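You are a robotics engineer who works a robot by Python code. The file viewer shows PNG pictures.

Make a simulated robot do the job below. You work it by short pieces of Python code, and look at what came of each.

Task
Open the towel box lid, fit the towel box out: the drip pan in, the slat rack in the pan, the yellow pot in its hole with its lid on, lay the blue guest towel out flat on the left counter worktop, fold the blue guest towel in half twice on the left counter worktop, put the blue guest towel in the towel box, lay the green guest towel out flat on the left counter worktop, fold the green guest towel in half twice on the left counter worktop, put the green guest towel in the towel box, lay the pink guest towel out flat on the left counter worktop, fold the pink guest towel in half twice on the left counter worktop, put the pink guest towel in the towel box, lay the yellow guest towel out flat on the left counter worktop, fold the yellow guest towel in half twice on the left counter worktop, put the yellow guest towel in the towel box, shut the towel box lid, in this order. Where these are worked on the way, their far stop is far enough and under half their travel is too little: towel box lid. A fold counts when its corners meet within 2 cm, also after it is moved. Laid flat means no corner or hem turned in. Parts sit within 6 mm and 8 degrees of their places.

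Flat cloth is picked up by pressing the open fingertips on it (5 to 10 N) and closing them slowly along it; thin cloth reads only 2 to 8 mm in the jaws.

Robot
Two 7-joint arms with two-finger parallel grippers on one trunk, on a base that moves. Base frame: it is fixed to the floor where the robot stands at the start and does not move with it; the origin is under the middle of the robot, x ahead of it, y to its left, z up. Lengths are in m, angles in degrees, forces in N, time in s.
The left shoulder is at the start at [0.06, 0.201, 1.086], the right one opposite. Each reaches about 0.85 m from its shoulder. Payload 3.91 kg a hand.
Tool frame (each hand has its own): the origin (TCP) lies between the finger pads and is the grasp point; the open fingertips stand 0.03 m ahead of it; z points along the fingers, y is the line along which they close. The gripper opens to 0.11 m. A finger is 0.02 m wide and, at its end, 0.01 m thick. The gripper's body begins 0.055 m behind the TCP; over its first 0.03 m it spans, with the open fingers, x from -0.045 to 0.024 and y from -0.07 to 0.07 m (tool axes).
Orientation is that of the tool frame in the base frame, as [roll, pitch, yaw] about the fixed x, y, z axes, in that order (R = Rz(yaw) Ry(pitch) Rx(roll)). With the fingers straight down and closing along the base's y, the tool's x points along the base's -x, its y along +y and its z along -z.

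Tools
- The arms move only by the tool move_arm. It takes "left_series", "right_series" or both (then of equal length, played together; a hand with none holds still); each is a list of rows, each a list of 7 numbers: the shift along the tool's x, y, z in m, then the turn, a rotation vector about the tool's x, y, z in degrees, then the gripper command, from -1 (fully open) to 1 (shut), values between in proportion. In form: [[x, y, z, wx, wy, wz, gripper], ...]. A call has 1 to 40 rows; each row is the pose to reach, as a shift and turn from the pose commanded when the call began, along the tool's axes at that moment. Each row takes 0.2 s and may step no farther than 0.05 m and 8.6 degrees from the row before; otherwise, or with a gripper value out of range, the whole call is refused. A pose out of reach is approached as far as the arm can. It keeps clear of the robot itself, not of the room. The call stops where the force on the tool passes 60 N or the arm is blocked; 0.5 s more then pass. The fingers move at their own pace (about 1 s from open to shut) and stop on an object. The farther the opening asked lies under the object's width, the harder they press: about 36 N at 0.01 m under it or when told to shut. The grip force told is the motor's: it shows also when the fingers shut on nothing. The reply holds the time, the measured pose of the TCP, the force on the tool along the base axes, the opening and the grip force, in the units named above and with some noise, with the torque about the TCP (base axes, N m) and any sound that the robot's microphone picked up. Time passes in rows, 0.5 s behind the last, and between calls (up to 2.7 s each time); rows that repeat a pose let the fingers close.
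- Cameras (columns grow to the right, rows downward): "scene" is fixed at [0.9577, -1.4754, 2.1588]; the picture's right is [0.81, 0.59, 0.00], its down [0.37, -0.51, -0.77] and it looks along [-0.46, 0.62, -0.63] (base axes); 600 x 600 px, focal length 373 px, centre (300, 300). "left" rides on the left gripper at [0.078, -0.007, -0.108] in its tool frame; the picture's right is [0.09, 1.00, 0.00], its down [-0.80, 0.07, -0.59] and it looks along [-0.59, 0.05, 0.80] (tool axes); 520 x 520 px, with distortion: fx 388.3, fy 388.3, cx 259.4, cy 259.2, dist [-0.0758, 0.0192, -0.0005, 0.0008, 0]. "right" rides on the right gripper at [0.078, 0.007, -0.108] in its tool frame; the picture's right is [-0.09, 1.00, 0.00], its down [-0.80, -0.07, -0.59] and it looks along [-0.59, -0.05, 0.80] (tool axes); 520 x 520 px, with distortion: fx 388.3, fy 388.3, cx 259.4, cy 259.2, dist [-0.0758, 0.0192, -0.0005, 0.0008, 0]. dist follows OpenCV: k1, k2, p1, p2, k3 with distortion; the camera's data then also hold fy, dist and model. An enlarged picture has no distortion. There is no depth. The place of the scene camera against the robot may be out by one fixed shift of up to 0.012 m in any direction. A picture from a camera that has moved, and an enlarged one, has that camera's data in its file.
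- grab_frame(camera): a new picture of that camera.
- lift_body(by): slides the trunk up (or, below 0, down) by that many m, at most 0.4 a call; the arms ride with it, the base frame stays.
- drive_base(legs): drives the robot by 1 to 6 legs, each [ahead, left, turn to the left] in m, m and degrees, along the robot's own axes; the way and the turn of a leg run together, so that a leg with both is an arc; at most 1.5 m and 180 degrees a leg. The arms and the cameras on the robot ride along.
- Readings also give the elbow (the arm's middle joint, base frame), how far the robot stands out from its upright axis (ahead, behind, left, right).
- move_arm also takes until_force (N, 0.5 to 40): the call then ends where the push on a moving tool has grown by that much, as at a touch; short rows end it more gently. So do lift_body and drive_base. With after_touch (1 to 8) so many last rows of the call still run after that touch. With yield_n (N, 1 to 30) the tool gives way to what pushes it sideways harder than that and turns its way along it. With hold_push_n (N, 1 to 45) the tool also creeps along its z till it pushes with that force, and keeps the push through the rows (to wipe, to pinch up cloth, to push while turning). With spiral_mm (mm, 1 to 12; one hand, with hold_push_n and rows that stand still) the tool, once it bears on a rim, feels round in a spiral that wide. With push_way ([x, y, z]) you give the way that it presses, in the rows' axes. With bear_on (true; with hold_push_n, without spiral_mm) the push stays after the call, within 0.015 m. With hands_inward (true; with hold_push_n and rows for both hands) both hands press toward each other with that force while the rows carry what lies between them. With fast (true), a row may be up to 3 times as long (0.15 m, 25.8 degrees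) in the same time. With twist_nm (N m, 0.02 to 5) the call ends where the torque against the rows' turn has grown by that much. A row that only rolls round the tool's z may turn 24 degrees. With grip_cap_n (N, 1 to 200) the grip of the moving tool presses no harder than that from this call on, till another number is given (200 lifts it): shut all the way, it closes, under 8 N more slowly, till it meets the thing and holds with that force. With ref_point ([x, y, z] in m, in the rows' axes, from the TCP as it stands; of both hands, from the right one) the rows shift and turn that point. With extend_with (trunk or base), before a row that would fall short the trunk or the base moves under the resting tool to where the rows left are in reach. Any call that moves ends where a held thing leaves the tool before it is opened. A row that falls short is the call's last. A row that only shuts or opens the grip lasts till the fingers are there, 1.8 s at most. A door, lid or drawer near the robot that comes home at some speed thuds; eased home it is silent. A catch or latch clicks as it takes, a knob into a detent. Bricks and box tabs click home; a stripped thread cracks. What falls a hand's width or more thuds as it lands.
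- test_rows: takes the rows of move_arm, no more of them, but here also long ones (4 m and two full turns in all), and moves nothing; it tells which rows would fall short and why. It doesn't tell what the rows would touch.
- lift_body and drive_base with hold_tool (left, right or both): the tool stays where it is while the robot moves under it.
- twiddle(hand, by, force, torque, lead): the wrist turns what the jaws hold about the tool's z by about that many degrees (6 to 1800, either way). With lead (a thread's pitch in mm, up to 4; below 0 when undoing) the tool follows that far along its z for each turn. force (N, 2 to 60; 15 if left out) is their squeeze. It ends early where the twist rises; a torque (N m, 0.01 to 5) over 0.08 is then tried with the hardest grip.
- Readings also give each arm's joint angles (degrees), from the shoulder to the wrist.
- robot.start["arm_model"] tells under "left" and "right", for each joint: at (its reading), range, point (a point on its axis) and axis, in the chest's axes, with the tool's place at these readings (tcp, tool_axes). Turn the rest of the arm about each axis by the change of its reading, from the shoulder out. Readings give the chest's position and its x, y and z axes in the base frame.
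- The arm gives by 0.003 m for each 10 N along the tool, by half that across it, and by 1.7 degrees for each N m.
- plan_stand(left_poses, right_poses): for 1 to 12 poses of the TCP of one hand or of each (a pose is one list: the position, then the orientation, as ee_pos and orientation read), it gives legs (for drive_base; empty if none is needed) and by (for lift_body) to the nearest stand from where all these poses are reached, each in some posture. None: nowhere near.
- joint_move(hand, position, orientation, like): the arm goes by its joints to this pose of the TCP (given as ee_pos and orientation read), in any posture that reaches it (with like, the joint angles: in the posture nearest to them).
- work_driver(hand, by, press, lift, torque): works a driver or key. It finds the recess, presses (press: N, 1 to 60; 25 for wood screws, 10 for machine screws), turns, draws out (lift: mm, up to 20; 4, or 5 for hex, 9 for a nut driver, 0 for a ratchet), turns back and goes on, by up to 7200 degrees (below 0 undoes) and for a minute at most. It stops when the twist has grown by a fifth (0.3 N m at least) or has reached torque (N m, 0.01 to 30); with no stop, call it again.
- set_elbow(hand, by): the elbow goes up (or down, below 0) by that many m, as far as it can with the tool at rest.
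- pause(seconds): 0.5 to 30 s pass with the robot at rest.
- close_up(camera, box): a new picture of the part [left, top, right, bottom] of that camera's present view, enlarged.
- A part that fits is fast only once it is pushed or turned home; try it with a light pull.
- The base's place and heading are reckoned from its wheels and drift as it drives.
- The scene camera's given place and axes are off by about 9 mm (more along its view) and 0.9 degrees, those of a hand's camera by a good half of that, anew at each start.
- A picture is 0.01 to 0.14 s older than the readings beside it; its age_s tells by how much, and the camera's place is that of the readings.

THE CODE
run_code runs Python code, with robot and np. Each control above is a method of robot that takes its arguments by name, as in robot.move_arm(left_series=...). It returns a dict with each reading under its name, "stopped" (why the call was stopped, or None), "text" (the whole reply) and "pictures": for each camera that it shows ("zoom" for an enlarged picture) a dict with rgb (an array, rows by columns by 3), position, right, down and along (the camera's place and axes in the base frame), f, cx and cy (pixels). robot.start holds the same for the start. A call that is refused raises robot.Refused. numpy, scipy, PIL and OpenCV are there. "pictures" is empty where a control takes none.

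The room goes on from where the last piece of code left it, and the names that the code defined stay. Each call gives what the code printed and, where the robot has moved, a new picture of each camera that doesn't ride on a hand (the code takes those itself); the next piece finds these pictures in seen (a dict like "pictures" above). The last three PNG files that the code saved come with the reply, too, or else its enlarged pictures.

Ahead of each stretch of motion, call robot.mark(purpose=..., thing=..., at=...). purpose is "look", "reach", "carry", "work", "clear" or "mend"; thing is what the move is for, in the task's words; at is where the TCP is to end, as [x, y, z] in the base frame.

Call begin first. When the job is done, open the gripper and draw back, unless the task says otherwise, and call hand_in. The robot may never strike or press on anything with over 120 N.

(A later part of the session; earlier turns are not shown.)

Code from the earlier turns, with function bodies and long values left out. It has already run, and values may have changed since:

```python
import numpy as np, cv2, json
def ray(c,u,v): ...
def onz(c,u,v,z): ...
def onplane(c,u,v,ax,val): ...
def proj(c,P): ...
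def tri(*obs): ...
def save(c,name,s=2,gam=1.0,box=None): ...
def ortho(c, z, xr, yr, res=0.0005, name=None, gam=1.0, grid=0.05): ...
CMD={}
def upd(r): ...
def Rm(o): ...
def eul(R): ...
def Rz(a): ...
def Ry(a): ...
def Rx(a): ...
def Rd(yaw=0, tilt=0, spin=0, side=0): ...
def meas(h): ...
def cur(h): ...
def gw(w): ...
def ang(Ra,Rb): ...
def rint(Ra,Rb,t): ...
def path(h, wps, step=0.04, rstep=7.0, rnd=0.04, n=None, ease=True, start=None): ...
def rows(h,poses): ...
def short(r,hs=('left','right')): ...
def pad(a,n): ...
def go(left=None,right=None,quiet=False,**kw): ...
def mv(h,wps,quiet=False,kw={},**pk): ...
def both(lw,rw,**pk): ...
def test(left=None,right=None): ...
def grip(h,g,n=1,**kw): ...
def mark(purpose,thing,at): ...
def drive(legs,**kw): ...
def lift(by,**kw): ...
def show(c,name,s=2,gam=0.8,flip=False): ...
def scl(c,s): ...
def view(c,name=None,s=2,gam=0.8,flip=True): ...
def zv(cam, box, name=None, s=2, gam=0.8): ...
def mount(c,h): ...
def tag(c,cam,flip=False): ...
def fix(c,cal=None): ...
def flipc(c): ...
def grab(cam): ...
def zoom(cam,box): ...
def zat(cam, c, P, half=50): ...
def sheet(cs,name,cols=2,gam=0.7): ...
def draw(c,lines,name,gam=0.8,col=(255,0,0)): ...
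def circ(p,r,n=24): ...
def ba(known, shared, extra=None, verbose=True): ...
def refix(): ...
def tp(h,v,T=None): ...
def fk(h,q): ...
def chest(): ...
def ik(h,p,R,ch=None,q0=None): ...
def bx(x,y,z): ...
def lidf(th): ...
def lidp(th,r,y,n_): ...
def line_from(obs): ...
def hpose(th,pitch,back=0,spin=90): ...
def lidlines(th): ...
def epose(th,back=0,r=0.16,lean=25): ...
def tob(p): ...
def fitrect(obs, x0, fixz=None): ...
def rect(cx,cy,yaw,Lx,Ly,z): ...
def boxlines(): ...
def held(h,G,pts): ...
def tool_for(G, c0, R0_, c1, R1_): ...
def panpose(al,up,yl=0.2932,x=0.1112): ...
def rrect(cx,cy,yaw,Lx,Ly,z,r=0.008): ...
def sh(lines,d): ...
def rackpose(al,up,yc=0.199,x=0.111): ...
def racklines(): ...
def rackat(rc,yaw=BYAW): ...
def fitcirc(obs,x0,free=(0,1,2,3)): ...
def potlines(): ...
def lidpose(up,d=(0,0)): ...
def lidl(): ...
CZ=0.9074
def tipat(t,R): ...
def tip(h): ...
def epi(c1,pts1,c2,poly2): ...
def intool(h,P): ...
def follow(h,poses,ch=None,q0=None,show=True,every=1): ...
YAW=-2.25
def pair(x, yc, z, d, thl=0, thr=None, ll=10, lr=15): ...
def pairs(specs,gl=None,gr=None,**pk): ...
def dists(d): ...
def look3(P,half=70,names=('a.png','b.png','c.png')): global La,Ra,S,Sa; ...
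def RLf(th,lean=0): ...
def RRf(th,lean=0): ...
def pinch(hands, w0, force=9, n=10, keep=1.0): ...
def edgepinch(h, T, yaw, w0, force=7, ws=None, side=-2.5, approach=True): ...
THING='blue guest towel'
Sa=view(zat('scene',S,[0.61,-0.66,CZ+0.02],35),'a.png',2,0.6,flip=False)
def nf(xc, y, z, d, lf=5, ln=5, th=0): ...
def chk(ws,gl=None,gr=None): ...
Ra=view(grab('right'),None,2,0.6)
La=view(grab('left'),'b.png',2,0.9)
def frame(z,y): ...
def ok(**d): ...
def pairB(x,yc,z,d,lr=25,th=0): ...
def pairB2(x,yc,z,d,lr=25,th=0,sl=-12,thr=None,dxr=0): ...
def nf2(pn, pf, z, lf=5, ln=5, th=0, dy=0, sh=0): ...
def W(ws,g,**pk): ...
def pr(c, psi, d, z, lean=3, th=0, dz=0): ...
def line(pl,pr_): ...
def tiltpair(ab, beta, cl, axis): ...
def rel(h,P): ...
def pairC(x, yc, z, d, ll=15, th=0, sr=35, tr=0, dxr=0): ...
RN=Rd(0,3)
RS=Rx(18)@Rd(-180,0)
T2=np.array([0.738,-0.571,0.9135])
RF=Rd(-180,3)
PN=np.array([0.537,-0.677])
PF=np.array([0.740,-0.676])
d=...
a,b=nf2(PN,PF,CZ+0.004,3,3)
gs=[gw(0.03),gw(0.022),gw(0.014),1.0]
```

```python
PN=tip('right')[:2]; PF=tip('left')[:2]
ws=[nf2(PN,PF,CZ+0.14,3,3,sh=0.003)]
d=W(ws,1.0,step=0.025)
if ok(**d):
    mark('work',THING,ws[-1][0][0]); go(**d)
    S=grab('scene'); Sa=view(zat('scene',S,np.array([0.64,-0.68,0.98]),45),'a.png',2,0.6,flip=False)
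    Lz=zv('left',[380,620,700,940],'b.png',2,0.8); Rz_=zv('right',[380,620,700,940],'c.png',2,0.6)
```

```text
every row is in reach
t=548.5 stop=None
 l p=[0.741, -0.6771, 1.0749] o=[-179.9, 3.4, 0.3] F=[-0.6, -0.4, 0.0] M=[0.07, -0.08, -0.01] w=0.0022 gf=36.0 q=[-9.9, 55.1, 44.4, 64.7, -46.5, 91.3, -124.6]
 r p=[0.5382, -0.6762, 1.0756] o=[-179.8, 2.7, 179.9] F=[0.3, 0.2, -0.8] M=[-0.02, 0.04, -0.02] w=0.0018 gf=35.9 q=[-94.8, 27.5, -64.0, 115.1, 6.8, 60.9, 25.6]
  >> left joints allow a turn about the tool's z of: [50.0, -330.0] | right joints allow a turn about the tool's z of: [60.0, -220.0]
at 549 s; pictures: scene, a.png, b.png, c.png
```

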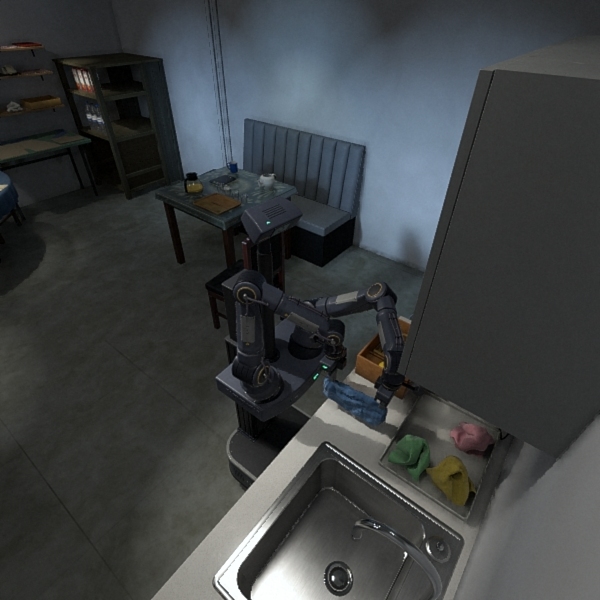

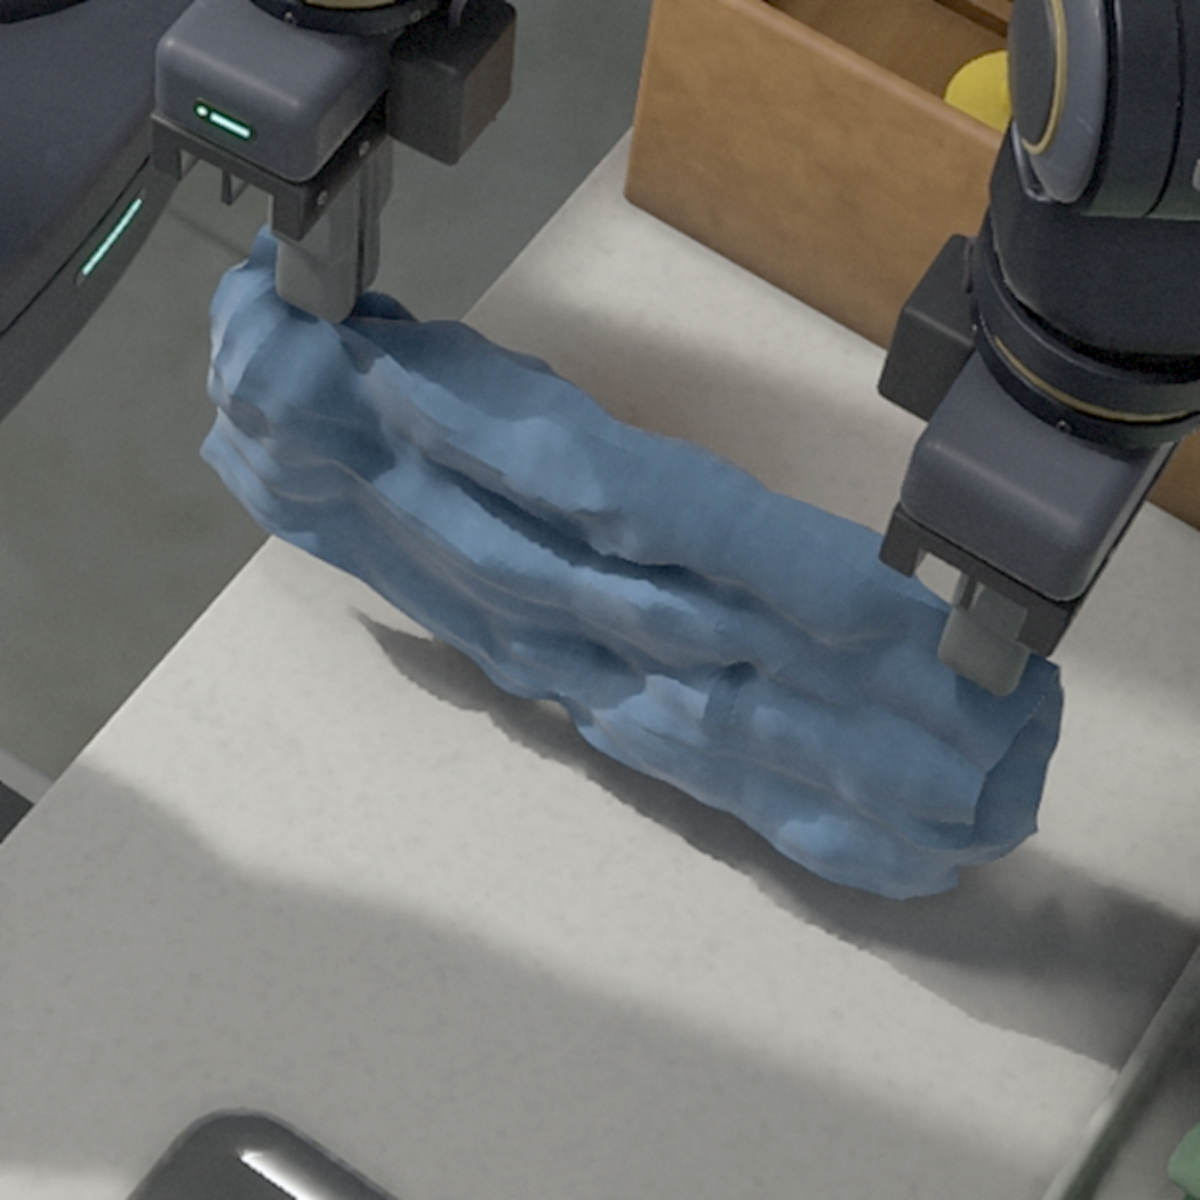

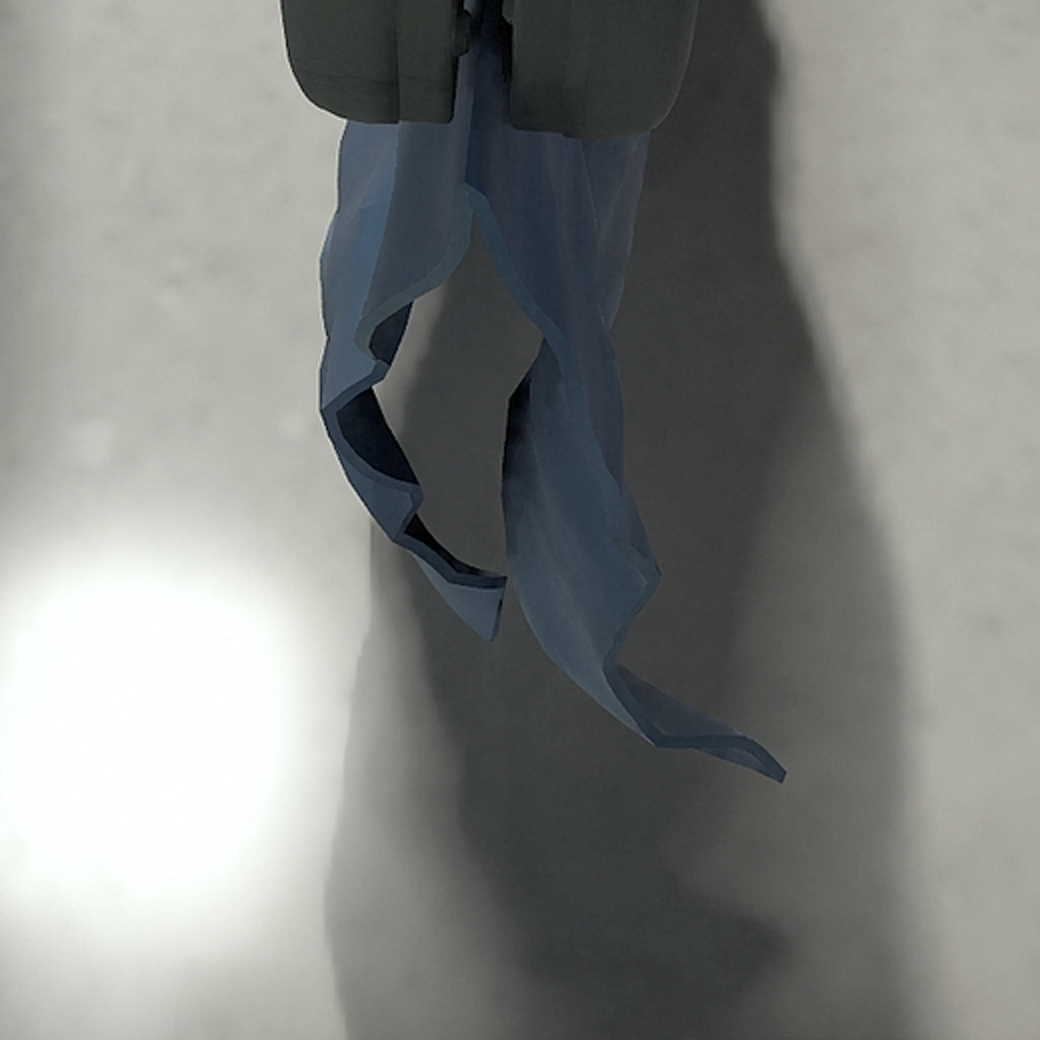

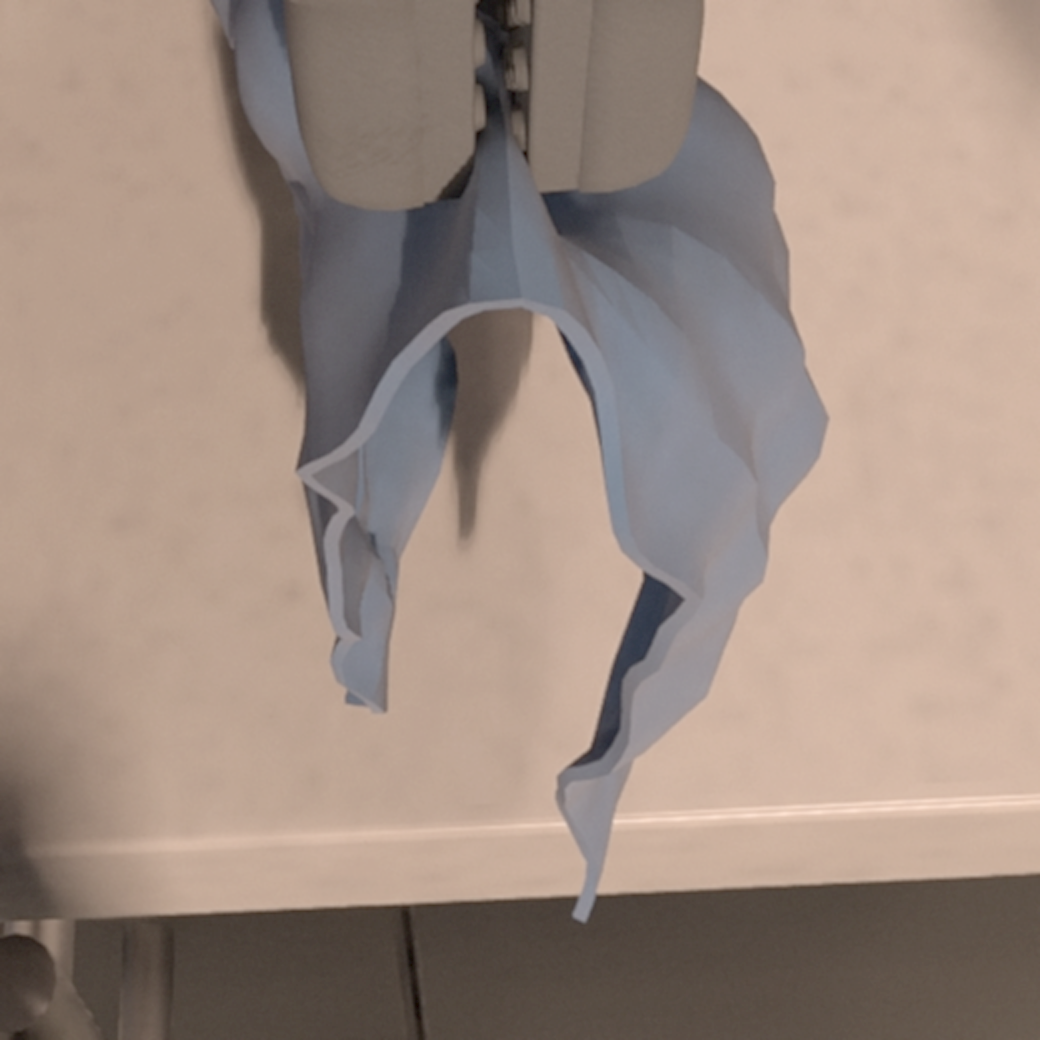

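```python
print('FL',tri((Lz,783,778),(Sa,1037,832)))
print('FR',tri((Lz,493,640),(Sa,958,884)))
print('NR',tri((Rz_,580,920),(Sa,202,455)))
for z in (0.935,0.945,0.955): print('NL',onz(Rz_,350,700,z),onz(Rz_,382,712,z))
```

```text
FL (array([ 0.7597, -0.6487,  0.9423]), [0.0036, 0.0036])
FR (array([ 0.7496, -0.6763,  0.9424]), [0.0035, 0.0035])
NR (array([ 0.5093, -0.6824,  0.943 ]), [0.0002, 0.0002])
NL [ 0.5332 -0.6626  0.935 ] [ 0.5317 -0.6656  0.935 ]
NL [ 0.5301 -0.6627  0.945 ] [ 0.5287 -0.6657  0.945 ]
NL [ 0.5271 -0.6629  0.955 ] [ 0.5258 -0.6658  0.955 ]
at 549 s; pictures: none, as the robot has not moved
```

```python
sp=[(0.0,0.055,0.135,0),(0.0,0.05,0.114,4),(0.0,0.015,0.10,10),(0,-0.015,0.072,15),(-0.002,-0.055,0.035,22),(-0.008,-0.082,0.015,26),(-0.028,-0.084,0.014,26)]
ws=[nf2(PN+[dx,0],PF+[dx,0],CZ+z,3,3,th,dy,0.003) for dx,dy,z,th in sp]
d=W(ws,1.0,step=0.02,rnd=0.012)
if ok(**d):
    mark('work',THING,ws[-1][0][0]); go(**d)
    look3(np.array([0.64,-0.70,0.92]),60)
```

```text
every row is in reach
t=553.4 stop=None
 l p=[0.7132, -0.7734, 0.9454] o=[-153.9, 3.0, 1.3] F=[-0.5, -0.3, 0.0] M=[0.01, -0.04, -0.02] w=0.0022 gf=36.4 q=[-32.0, 81.8, 31.1, 43.0, -56.3, 103.1, -118.1]
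 r p=[0.5099, -0.7739, 0.9475] o=[154.5, 2.5, 178.7] F=[0.4, 0.4, -0.3] M=[-0.08, 0.04, 0.02] w=0.0018 gf=35.7 q=[-39.9, 17.1, -44.1, 140.7, 36.6, 30.1, -36.7]
  >> left joints allow a turn about the tool's z of: [50.0, -310.0] | right joints allow a turn about the tool's z of: [240.0, -240.0]
at 553 s; pictures: scene, a.png, b.png, c.png
```

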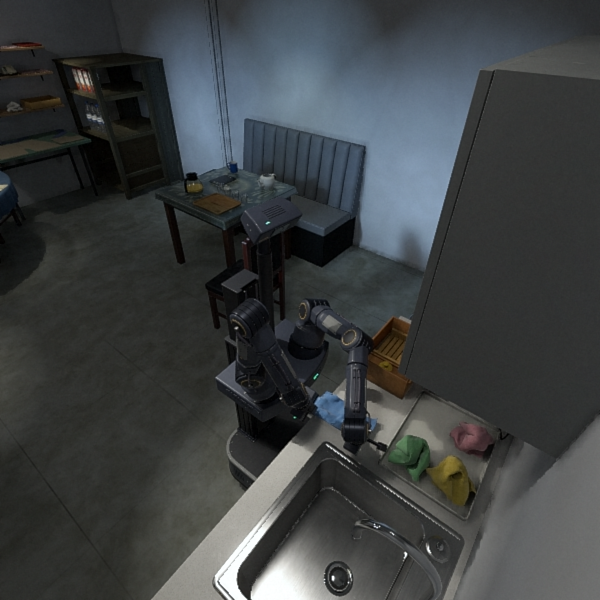

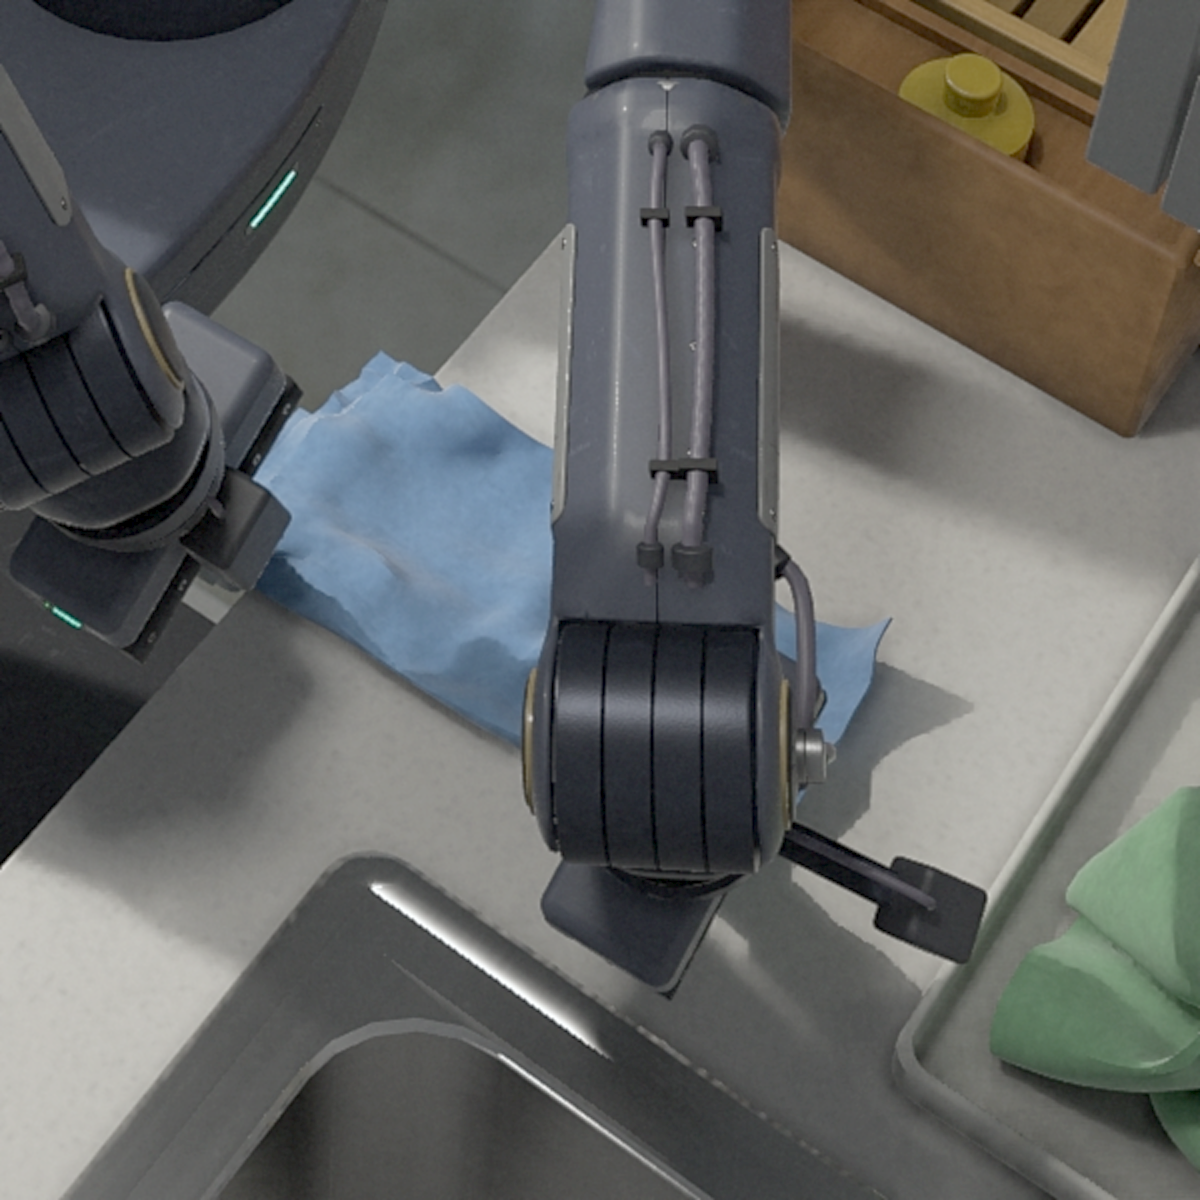

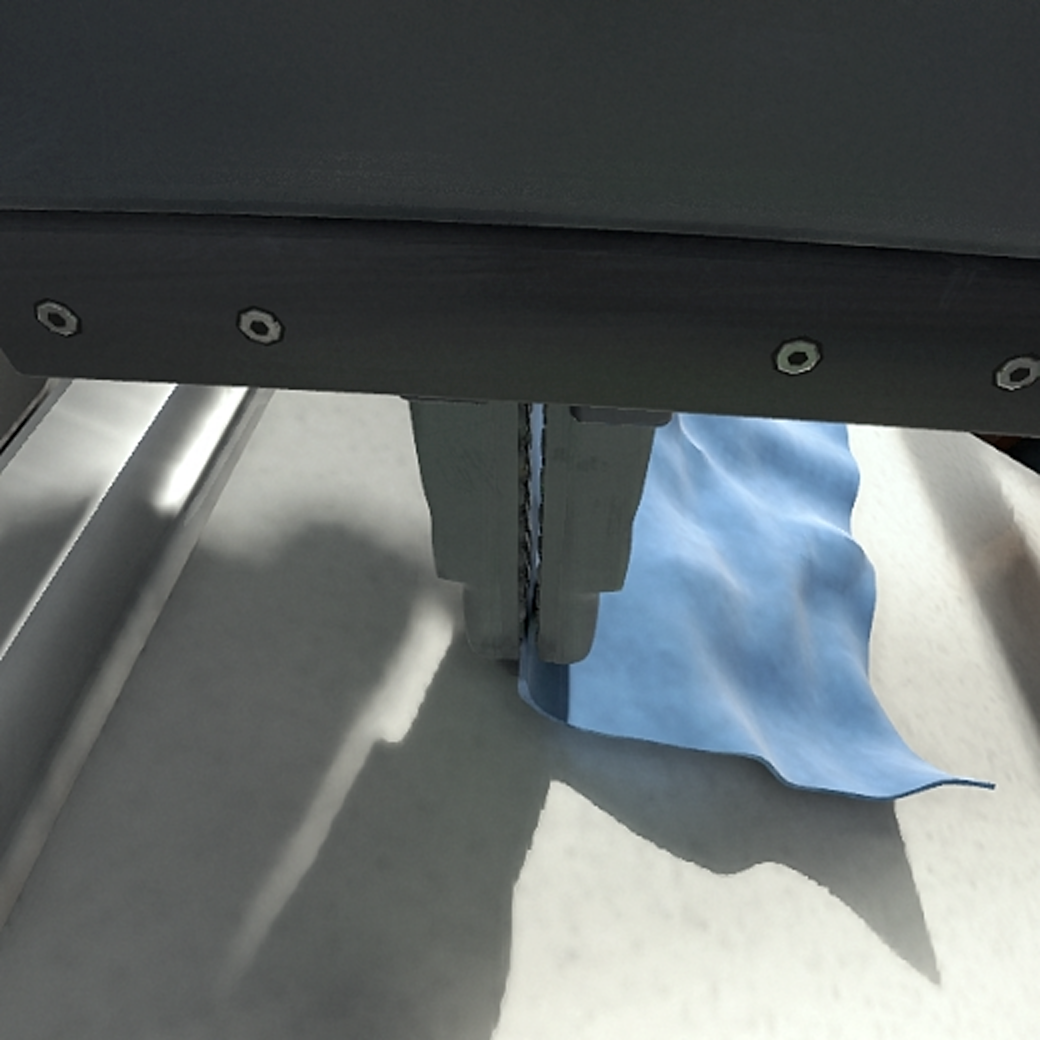

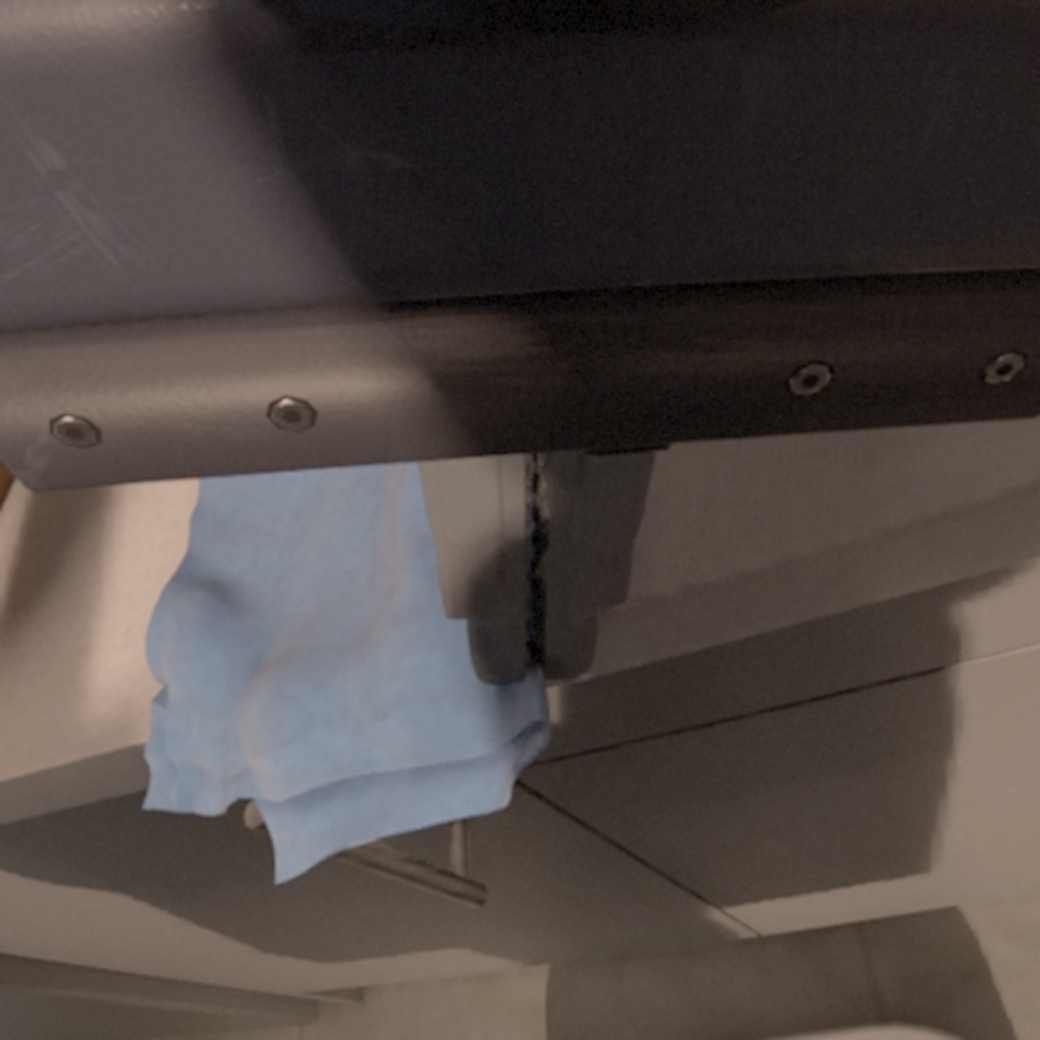

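```python
c0,ps0,d0=line(tip('left'),tip('right')); print(c0,ps0,d0)
d0-=0.003
ws=[pr(c0+[0.005,0.035],ps0,d0,CZ+0.085,3,15),pr([0.625,-0.69],ps0+12,d0,CZ+0.14,4,3),pr([0.65,-0.68],50,d0,CZ+0.145,6,0),pr([0.655,-0.68],90+YAW,d0,CZ+0.145,8,5)]
d=W(ws,1.0,step=0.03,rstep=7,rnd=0.025)
if ok(**d):
    mark('mend',THING,ws[-1][0][0]); go(**d)
    mark('mend',THING,ws[-1][0][0]+[-0.17,0.03,0])
    drive([[-0.171,0.02,0]])
    look3(np.array([0.52,-0.66,0.97]),70)
```

```text
[ 0.6114 -0.7606] 0.22262788643169226 0.20011865125591916
every row is in reach
t=558.1 stop=None
 l p=[0.6626, -0.5781, 1.0802] o=[-174.3, 7.7, 88.5] F=[-0.3, -0.4, 0.0] M=[0.06, -0.04, -0.02] w=0.0022 gf=35.5 q=[2.2, 30.0, 35.4, 93.3, -25.4, 74.9, -48.3]
 r p=[0.6533, -0.7819, 1.0803] o=[174.7, 7.8, -92.9] F=[-0.1, 0.1, -0.1] M=[-0.01, 0.0, -0.05] w=0.0018 gf=36.4 q=[-45.8, 25.3, -40.6, 96.7, 5.0, 70.4, -83.4]
  >> left joints allow a turn about the tool's z of: [150.0, -240.0] | right joints allow a turn about the tool's z of: [300.0, -100.0]
t=560.0 stop=None
 l p=[0.4874, -0.5522, 1.0809] o=[-174.7, 7.8, 88.8] F=[-0.8, -0.2, 0.0] M=[0.04, -0.12, 0.0] w=0.0022 gf=35.6 q=[2.3, 29.6, 35.4, 93.7, -25.3, 74.4, -48.0]
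 r p=[0.4788, -0.7565, 1.0806] o=[174.7, 7.8, -93.0] F=[0.2, 0.6, -0.3] M=[-0.07, 0.03, -0.04] w=0.0018 gf=36.1 q=[-45.8, 25.3, -40.6, 96.6, 5.0, 70.5, -83.3]
[0.0594, -0.6064, -1.9] [0.5, 0.29, 0.38, 0.3] [0.0587, -0.6076, 1.0854]
at 561 s; pictures: scene, a.png, b.png, c.png
```

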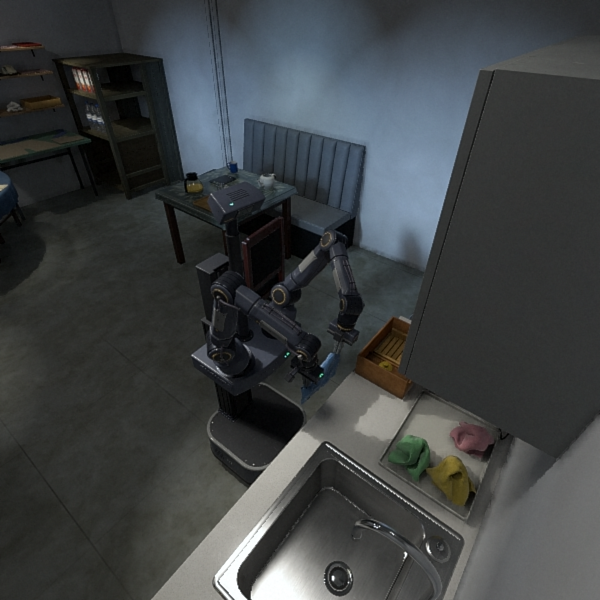

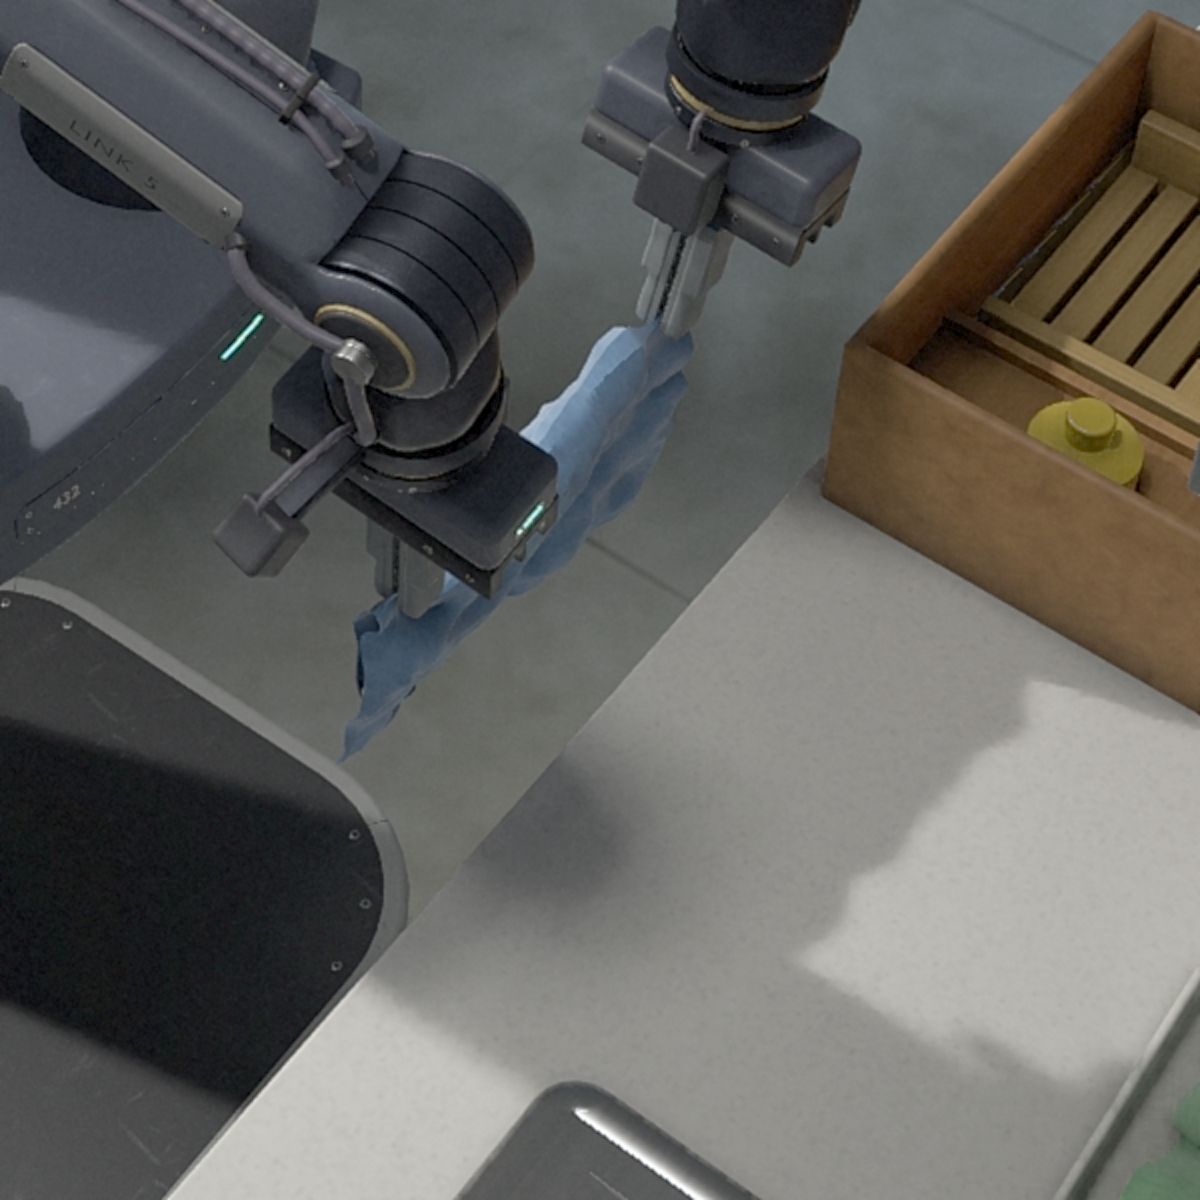

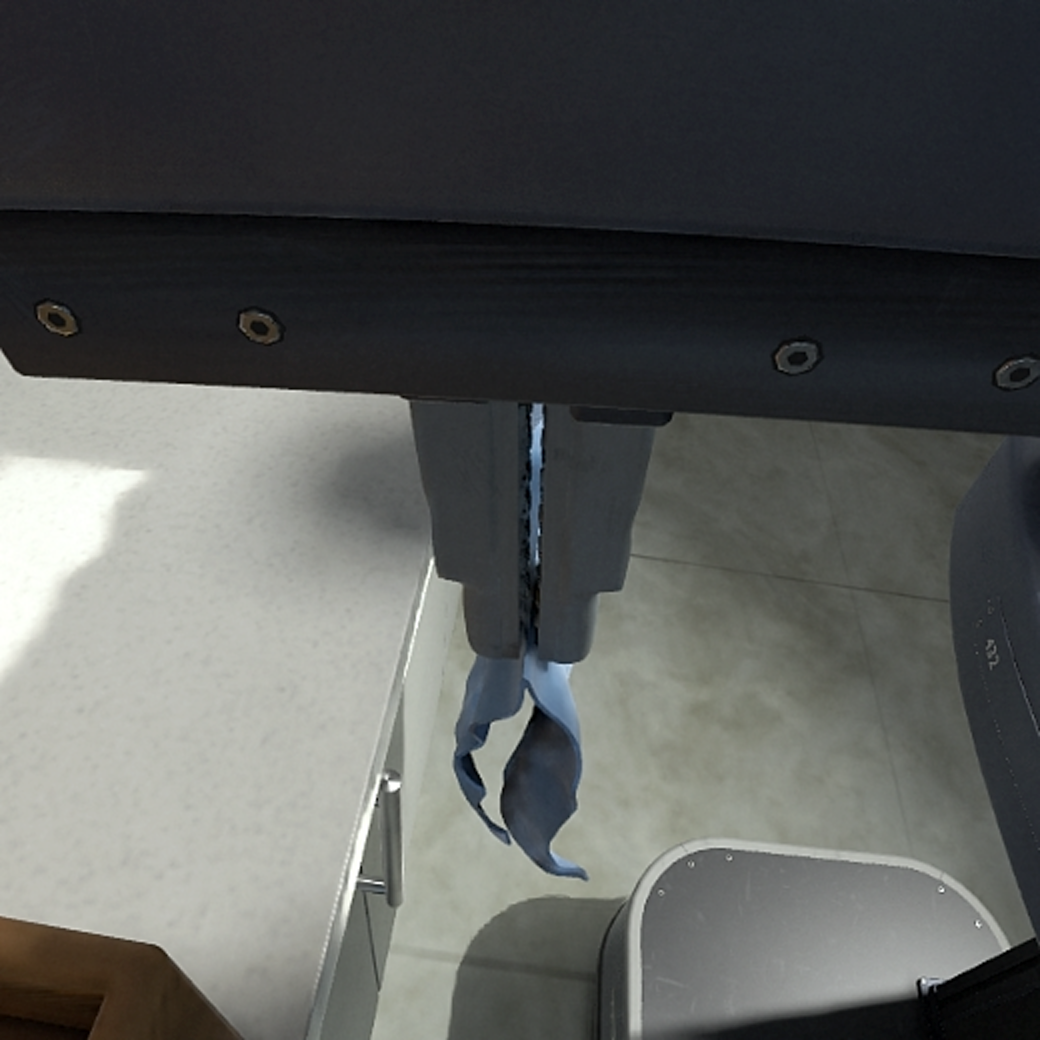

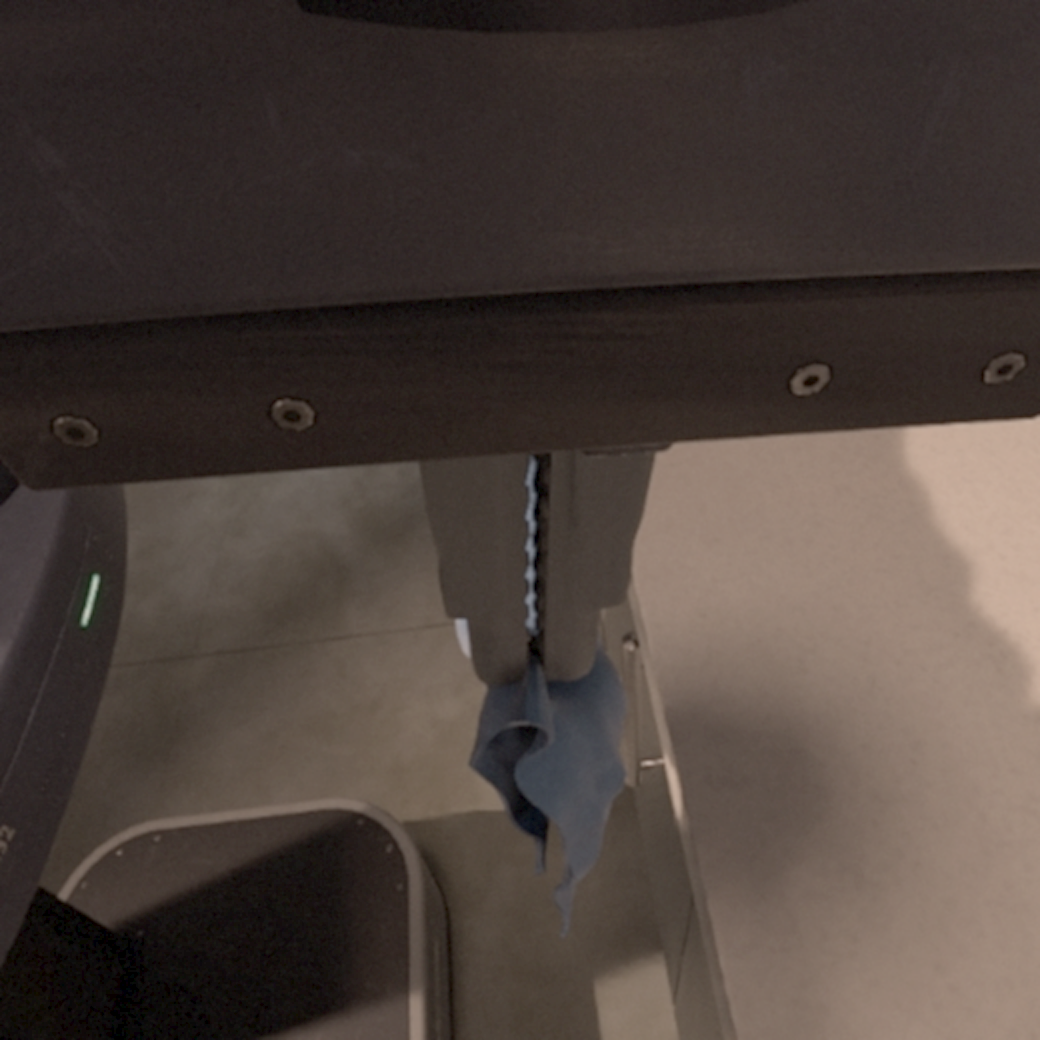

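```python
print([onz(La,*uv,CZ)[:2] for uv in [(430,545),(400,670),(350,870),(308,1030)]])
print([onz(Ra,*uv,CZ)[:2] for uv in [(635,590),(680,790),(735,1030)]])
print([onz(Sa,*uv,CZ)[:2] for uv in [(820,465),(640,665),(470,858),(170,1195)]])
draw(Sa,[[tip('left'),meas('left')[0]],[tip('right'),meas('right')[0]]],'a.png',0.6)
draw(La,boxlines(),'b.png',0.9)
```

```text
[array([ 0.5214, -0.6993]), array([ 0.5245, -0.6308]), array([ 0.5291, -0.5507]), array([ 0.5325, -0.5028])]
[array([ 0.5272, -0.6333]), array([ 0.522 , -0.7279]), array([ 0.5185, -0.8059])]
[array([ 0.539 , -0.4796]), array([ 0.5312, -0.636 ]), array([ 0.5258, -0.7694]), array([ 0.5166, -0.9715])]
<string>:42: RuntimeWarning: invalid value encountered in cast
at 561 s; pictures: a.png, b.png
```

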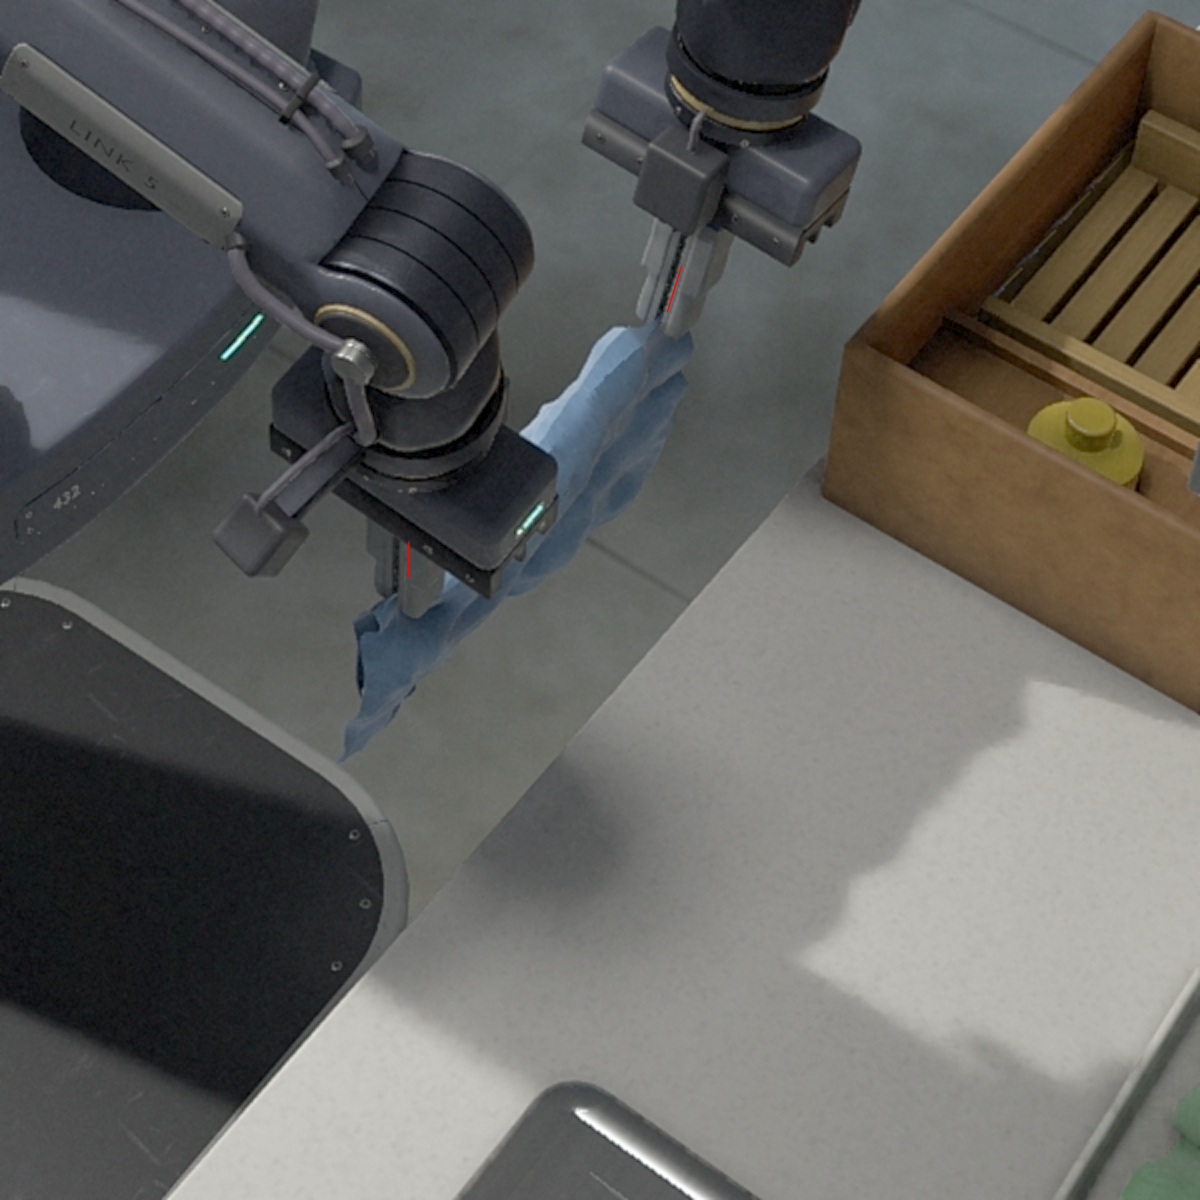

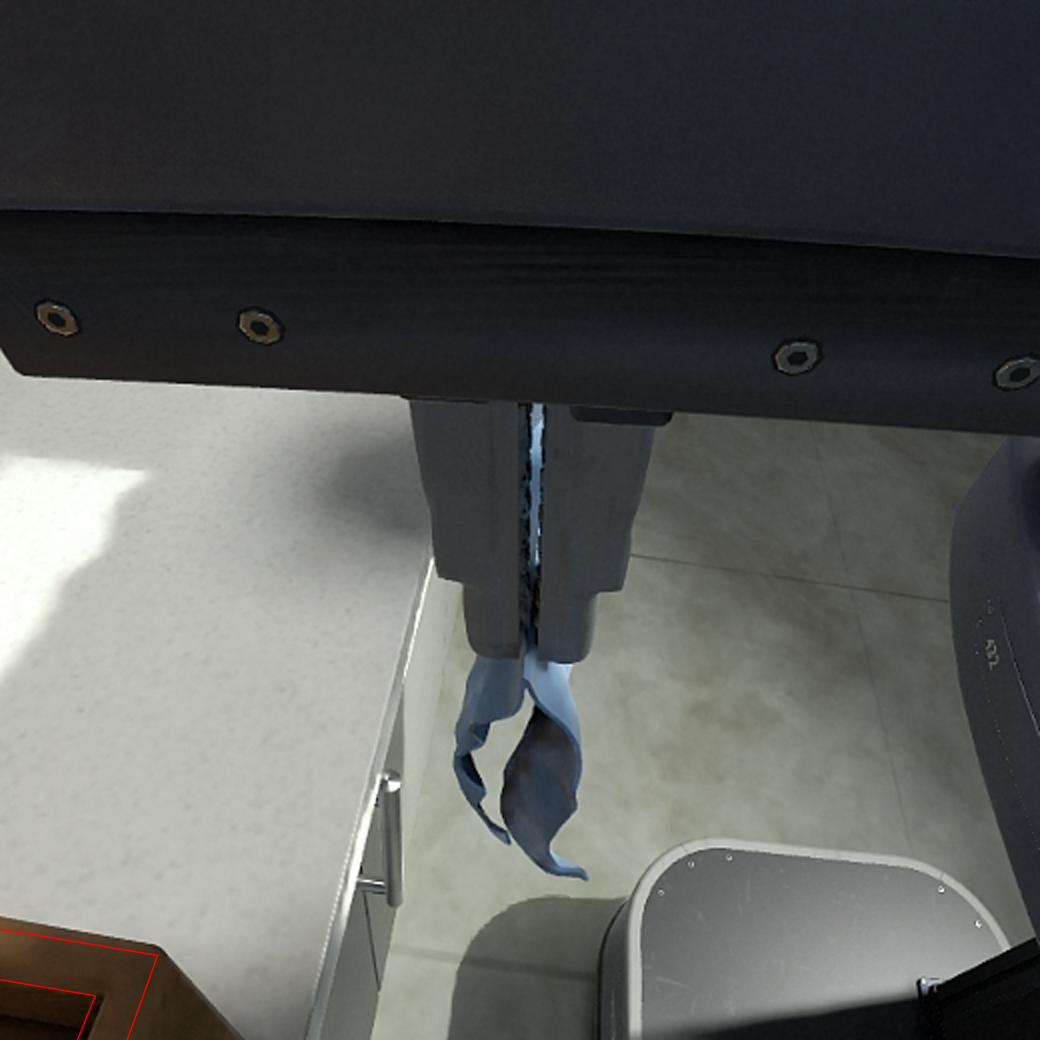

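```python
def XE(y): return 0.5245+0.042*(y+0.66)
PS=90+YAW
sp=[(0.495,0.07,8),(0.52,0.04,14),(0.56,0.025,18),(0.607,0.015,20)]
ws=[pr([x,-0.678],PS,d0,CZ+z,8,th) for x,z,th in sp]
d=W(ws,1.0,step=0.022,rnd=0.02)
if ok(**d):
    mark('mend',THING,ws[-1][0][0]); go(**d)
    look3(np.array([0.56,-0.68,0.92]),55)
```

```text
every row is in reach
t=564.5 stop=None
 l p=[0.621, -0.576, 0.9504] o=[-159.9, 7.4, 90.5] F=[-0.6, -0.3, 0.2] M=[0.04, -0.11, 0.0] w=0.0022 gf=36.1 q=[-2.4, 66.4, 26.9, 51.9, -28.6, 89.4, -59.8]
 r p=[0.6133, -0.781, 0.9501] o=[159.9, 7.7, -94.9] F=[-0.3, 0.4, 0.3] M=[-0.07, -0.08, 0.0] w=0.0018 gf=36.6 q=[-17.7, 61.3, -31.6, 57.2, 15.4, 86.2, -92.5]
  >> left joints allow a turn about the tool's z of: [120.0, -260.0] | right joints allow a turn about the tool's z of: [280.0, -90.0]
at 565 s; pictures: scene, a.png, b.png, c.png
```

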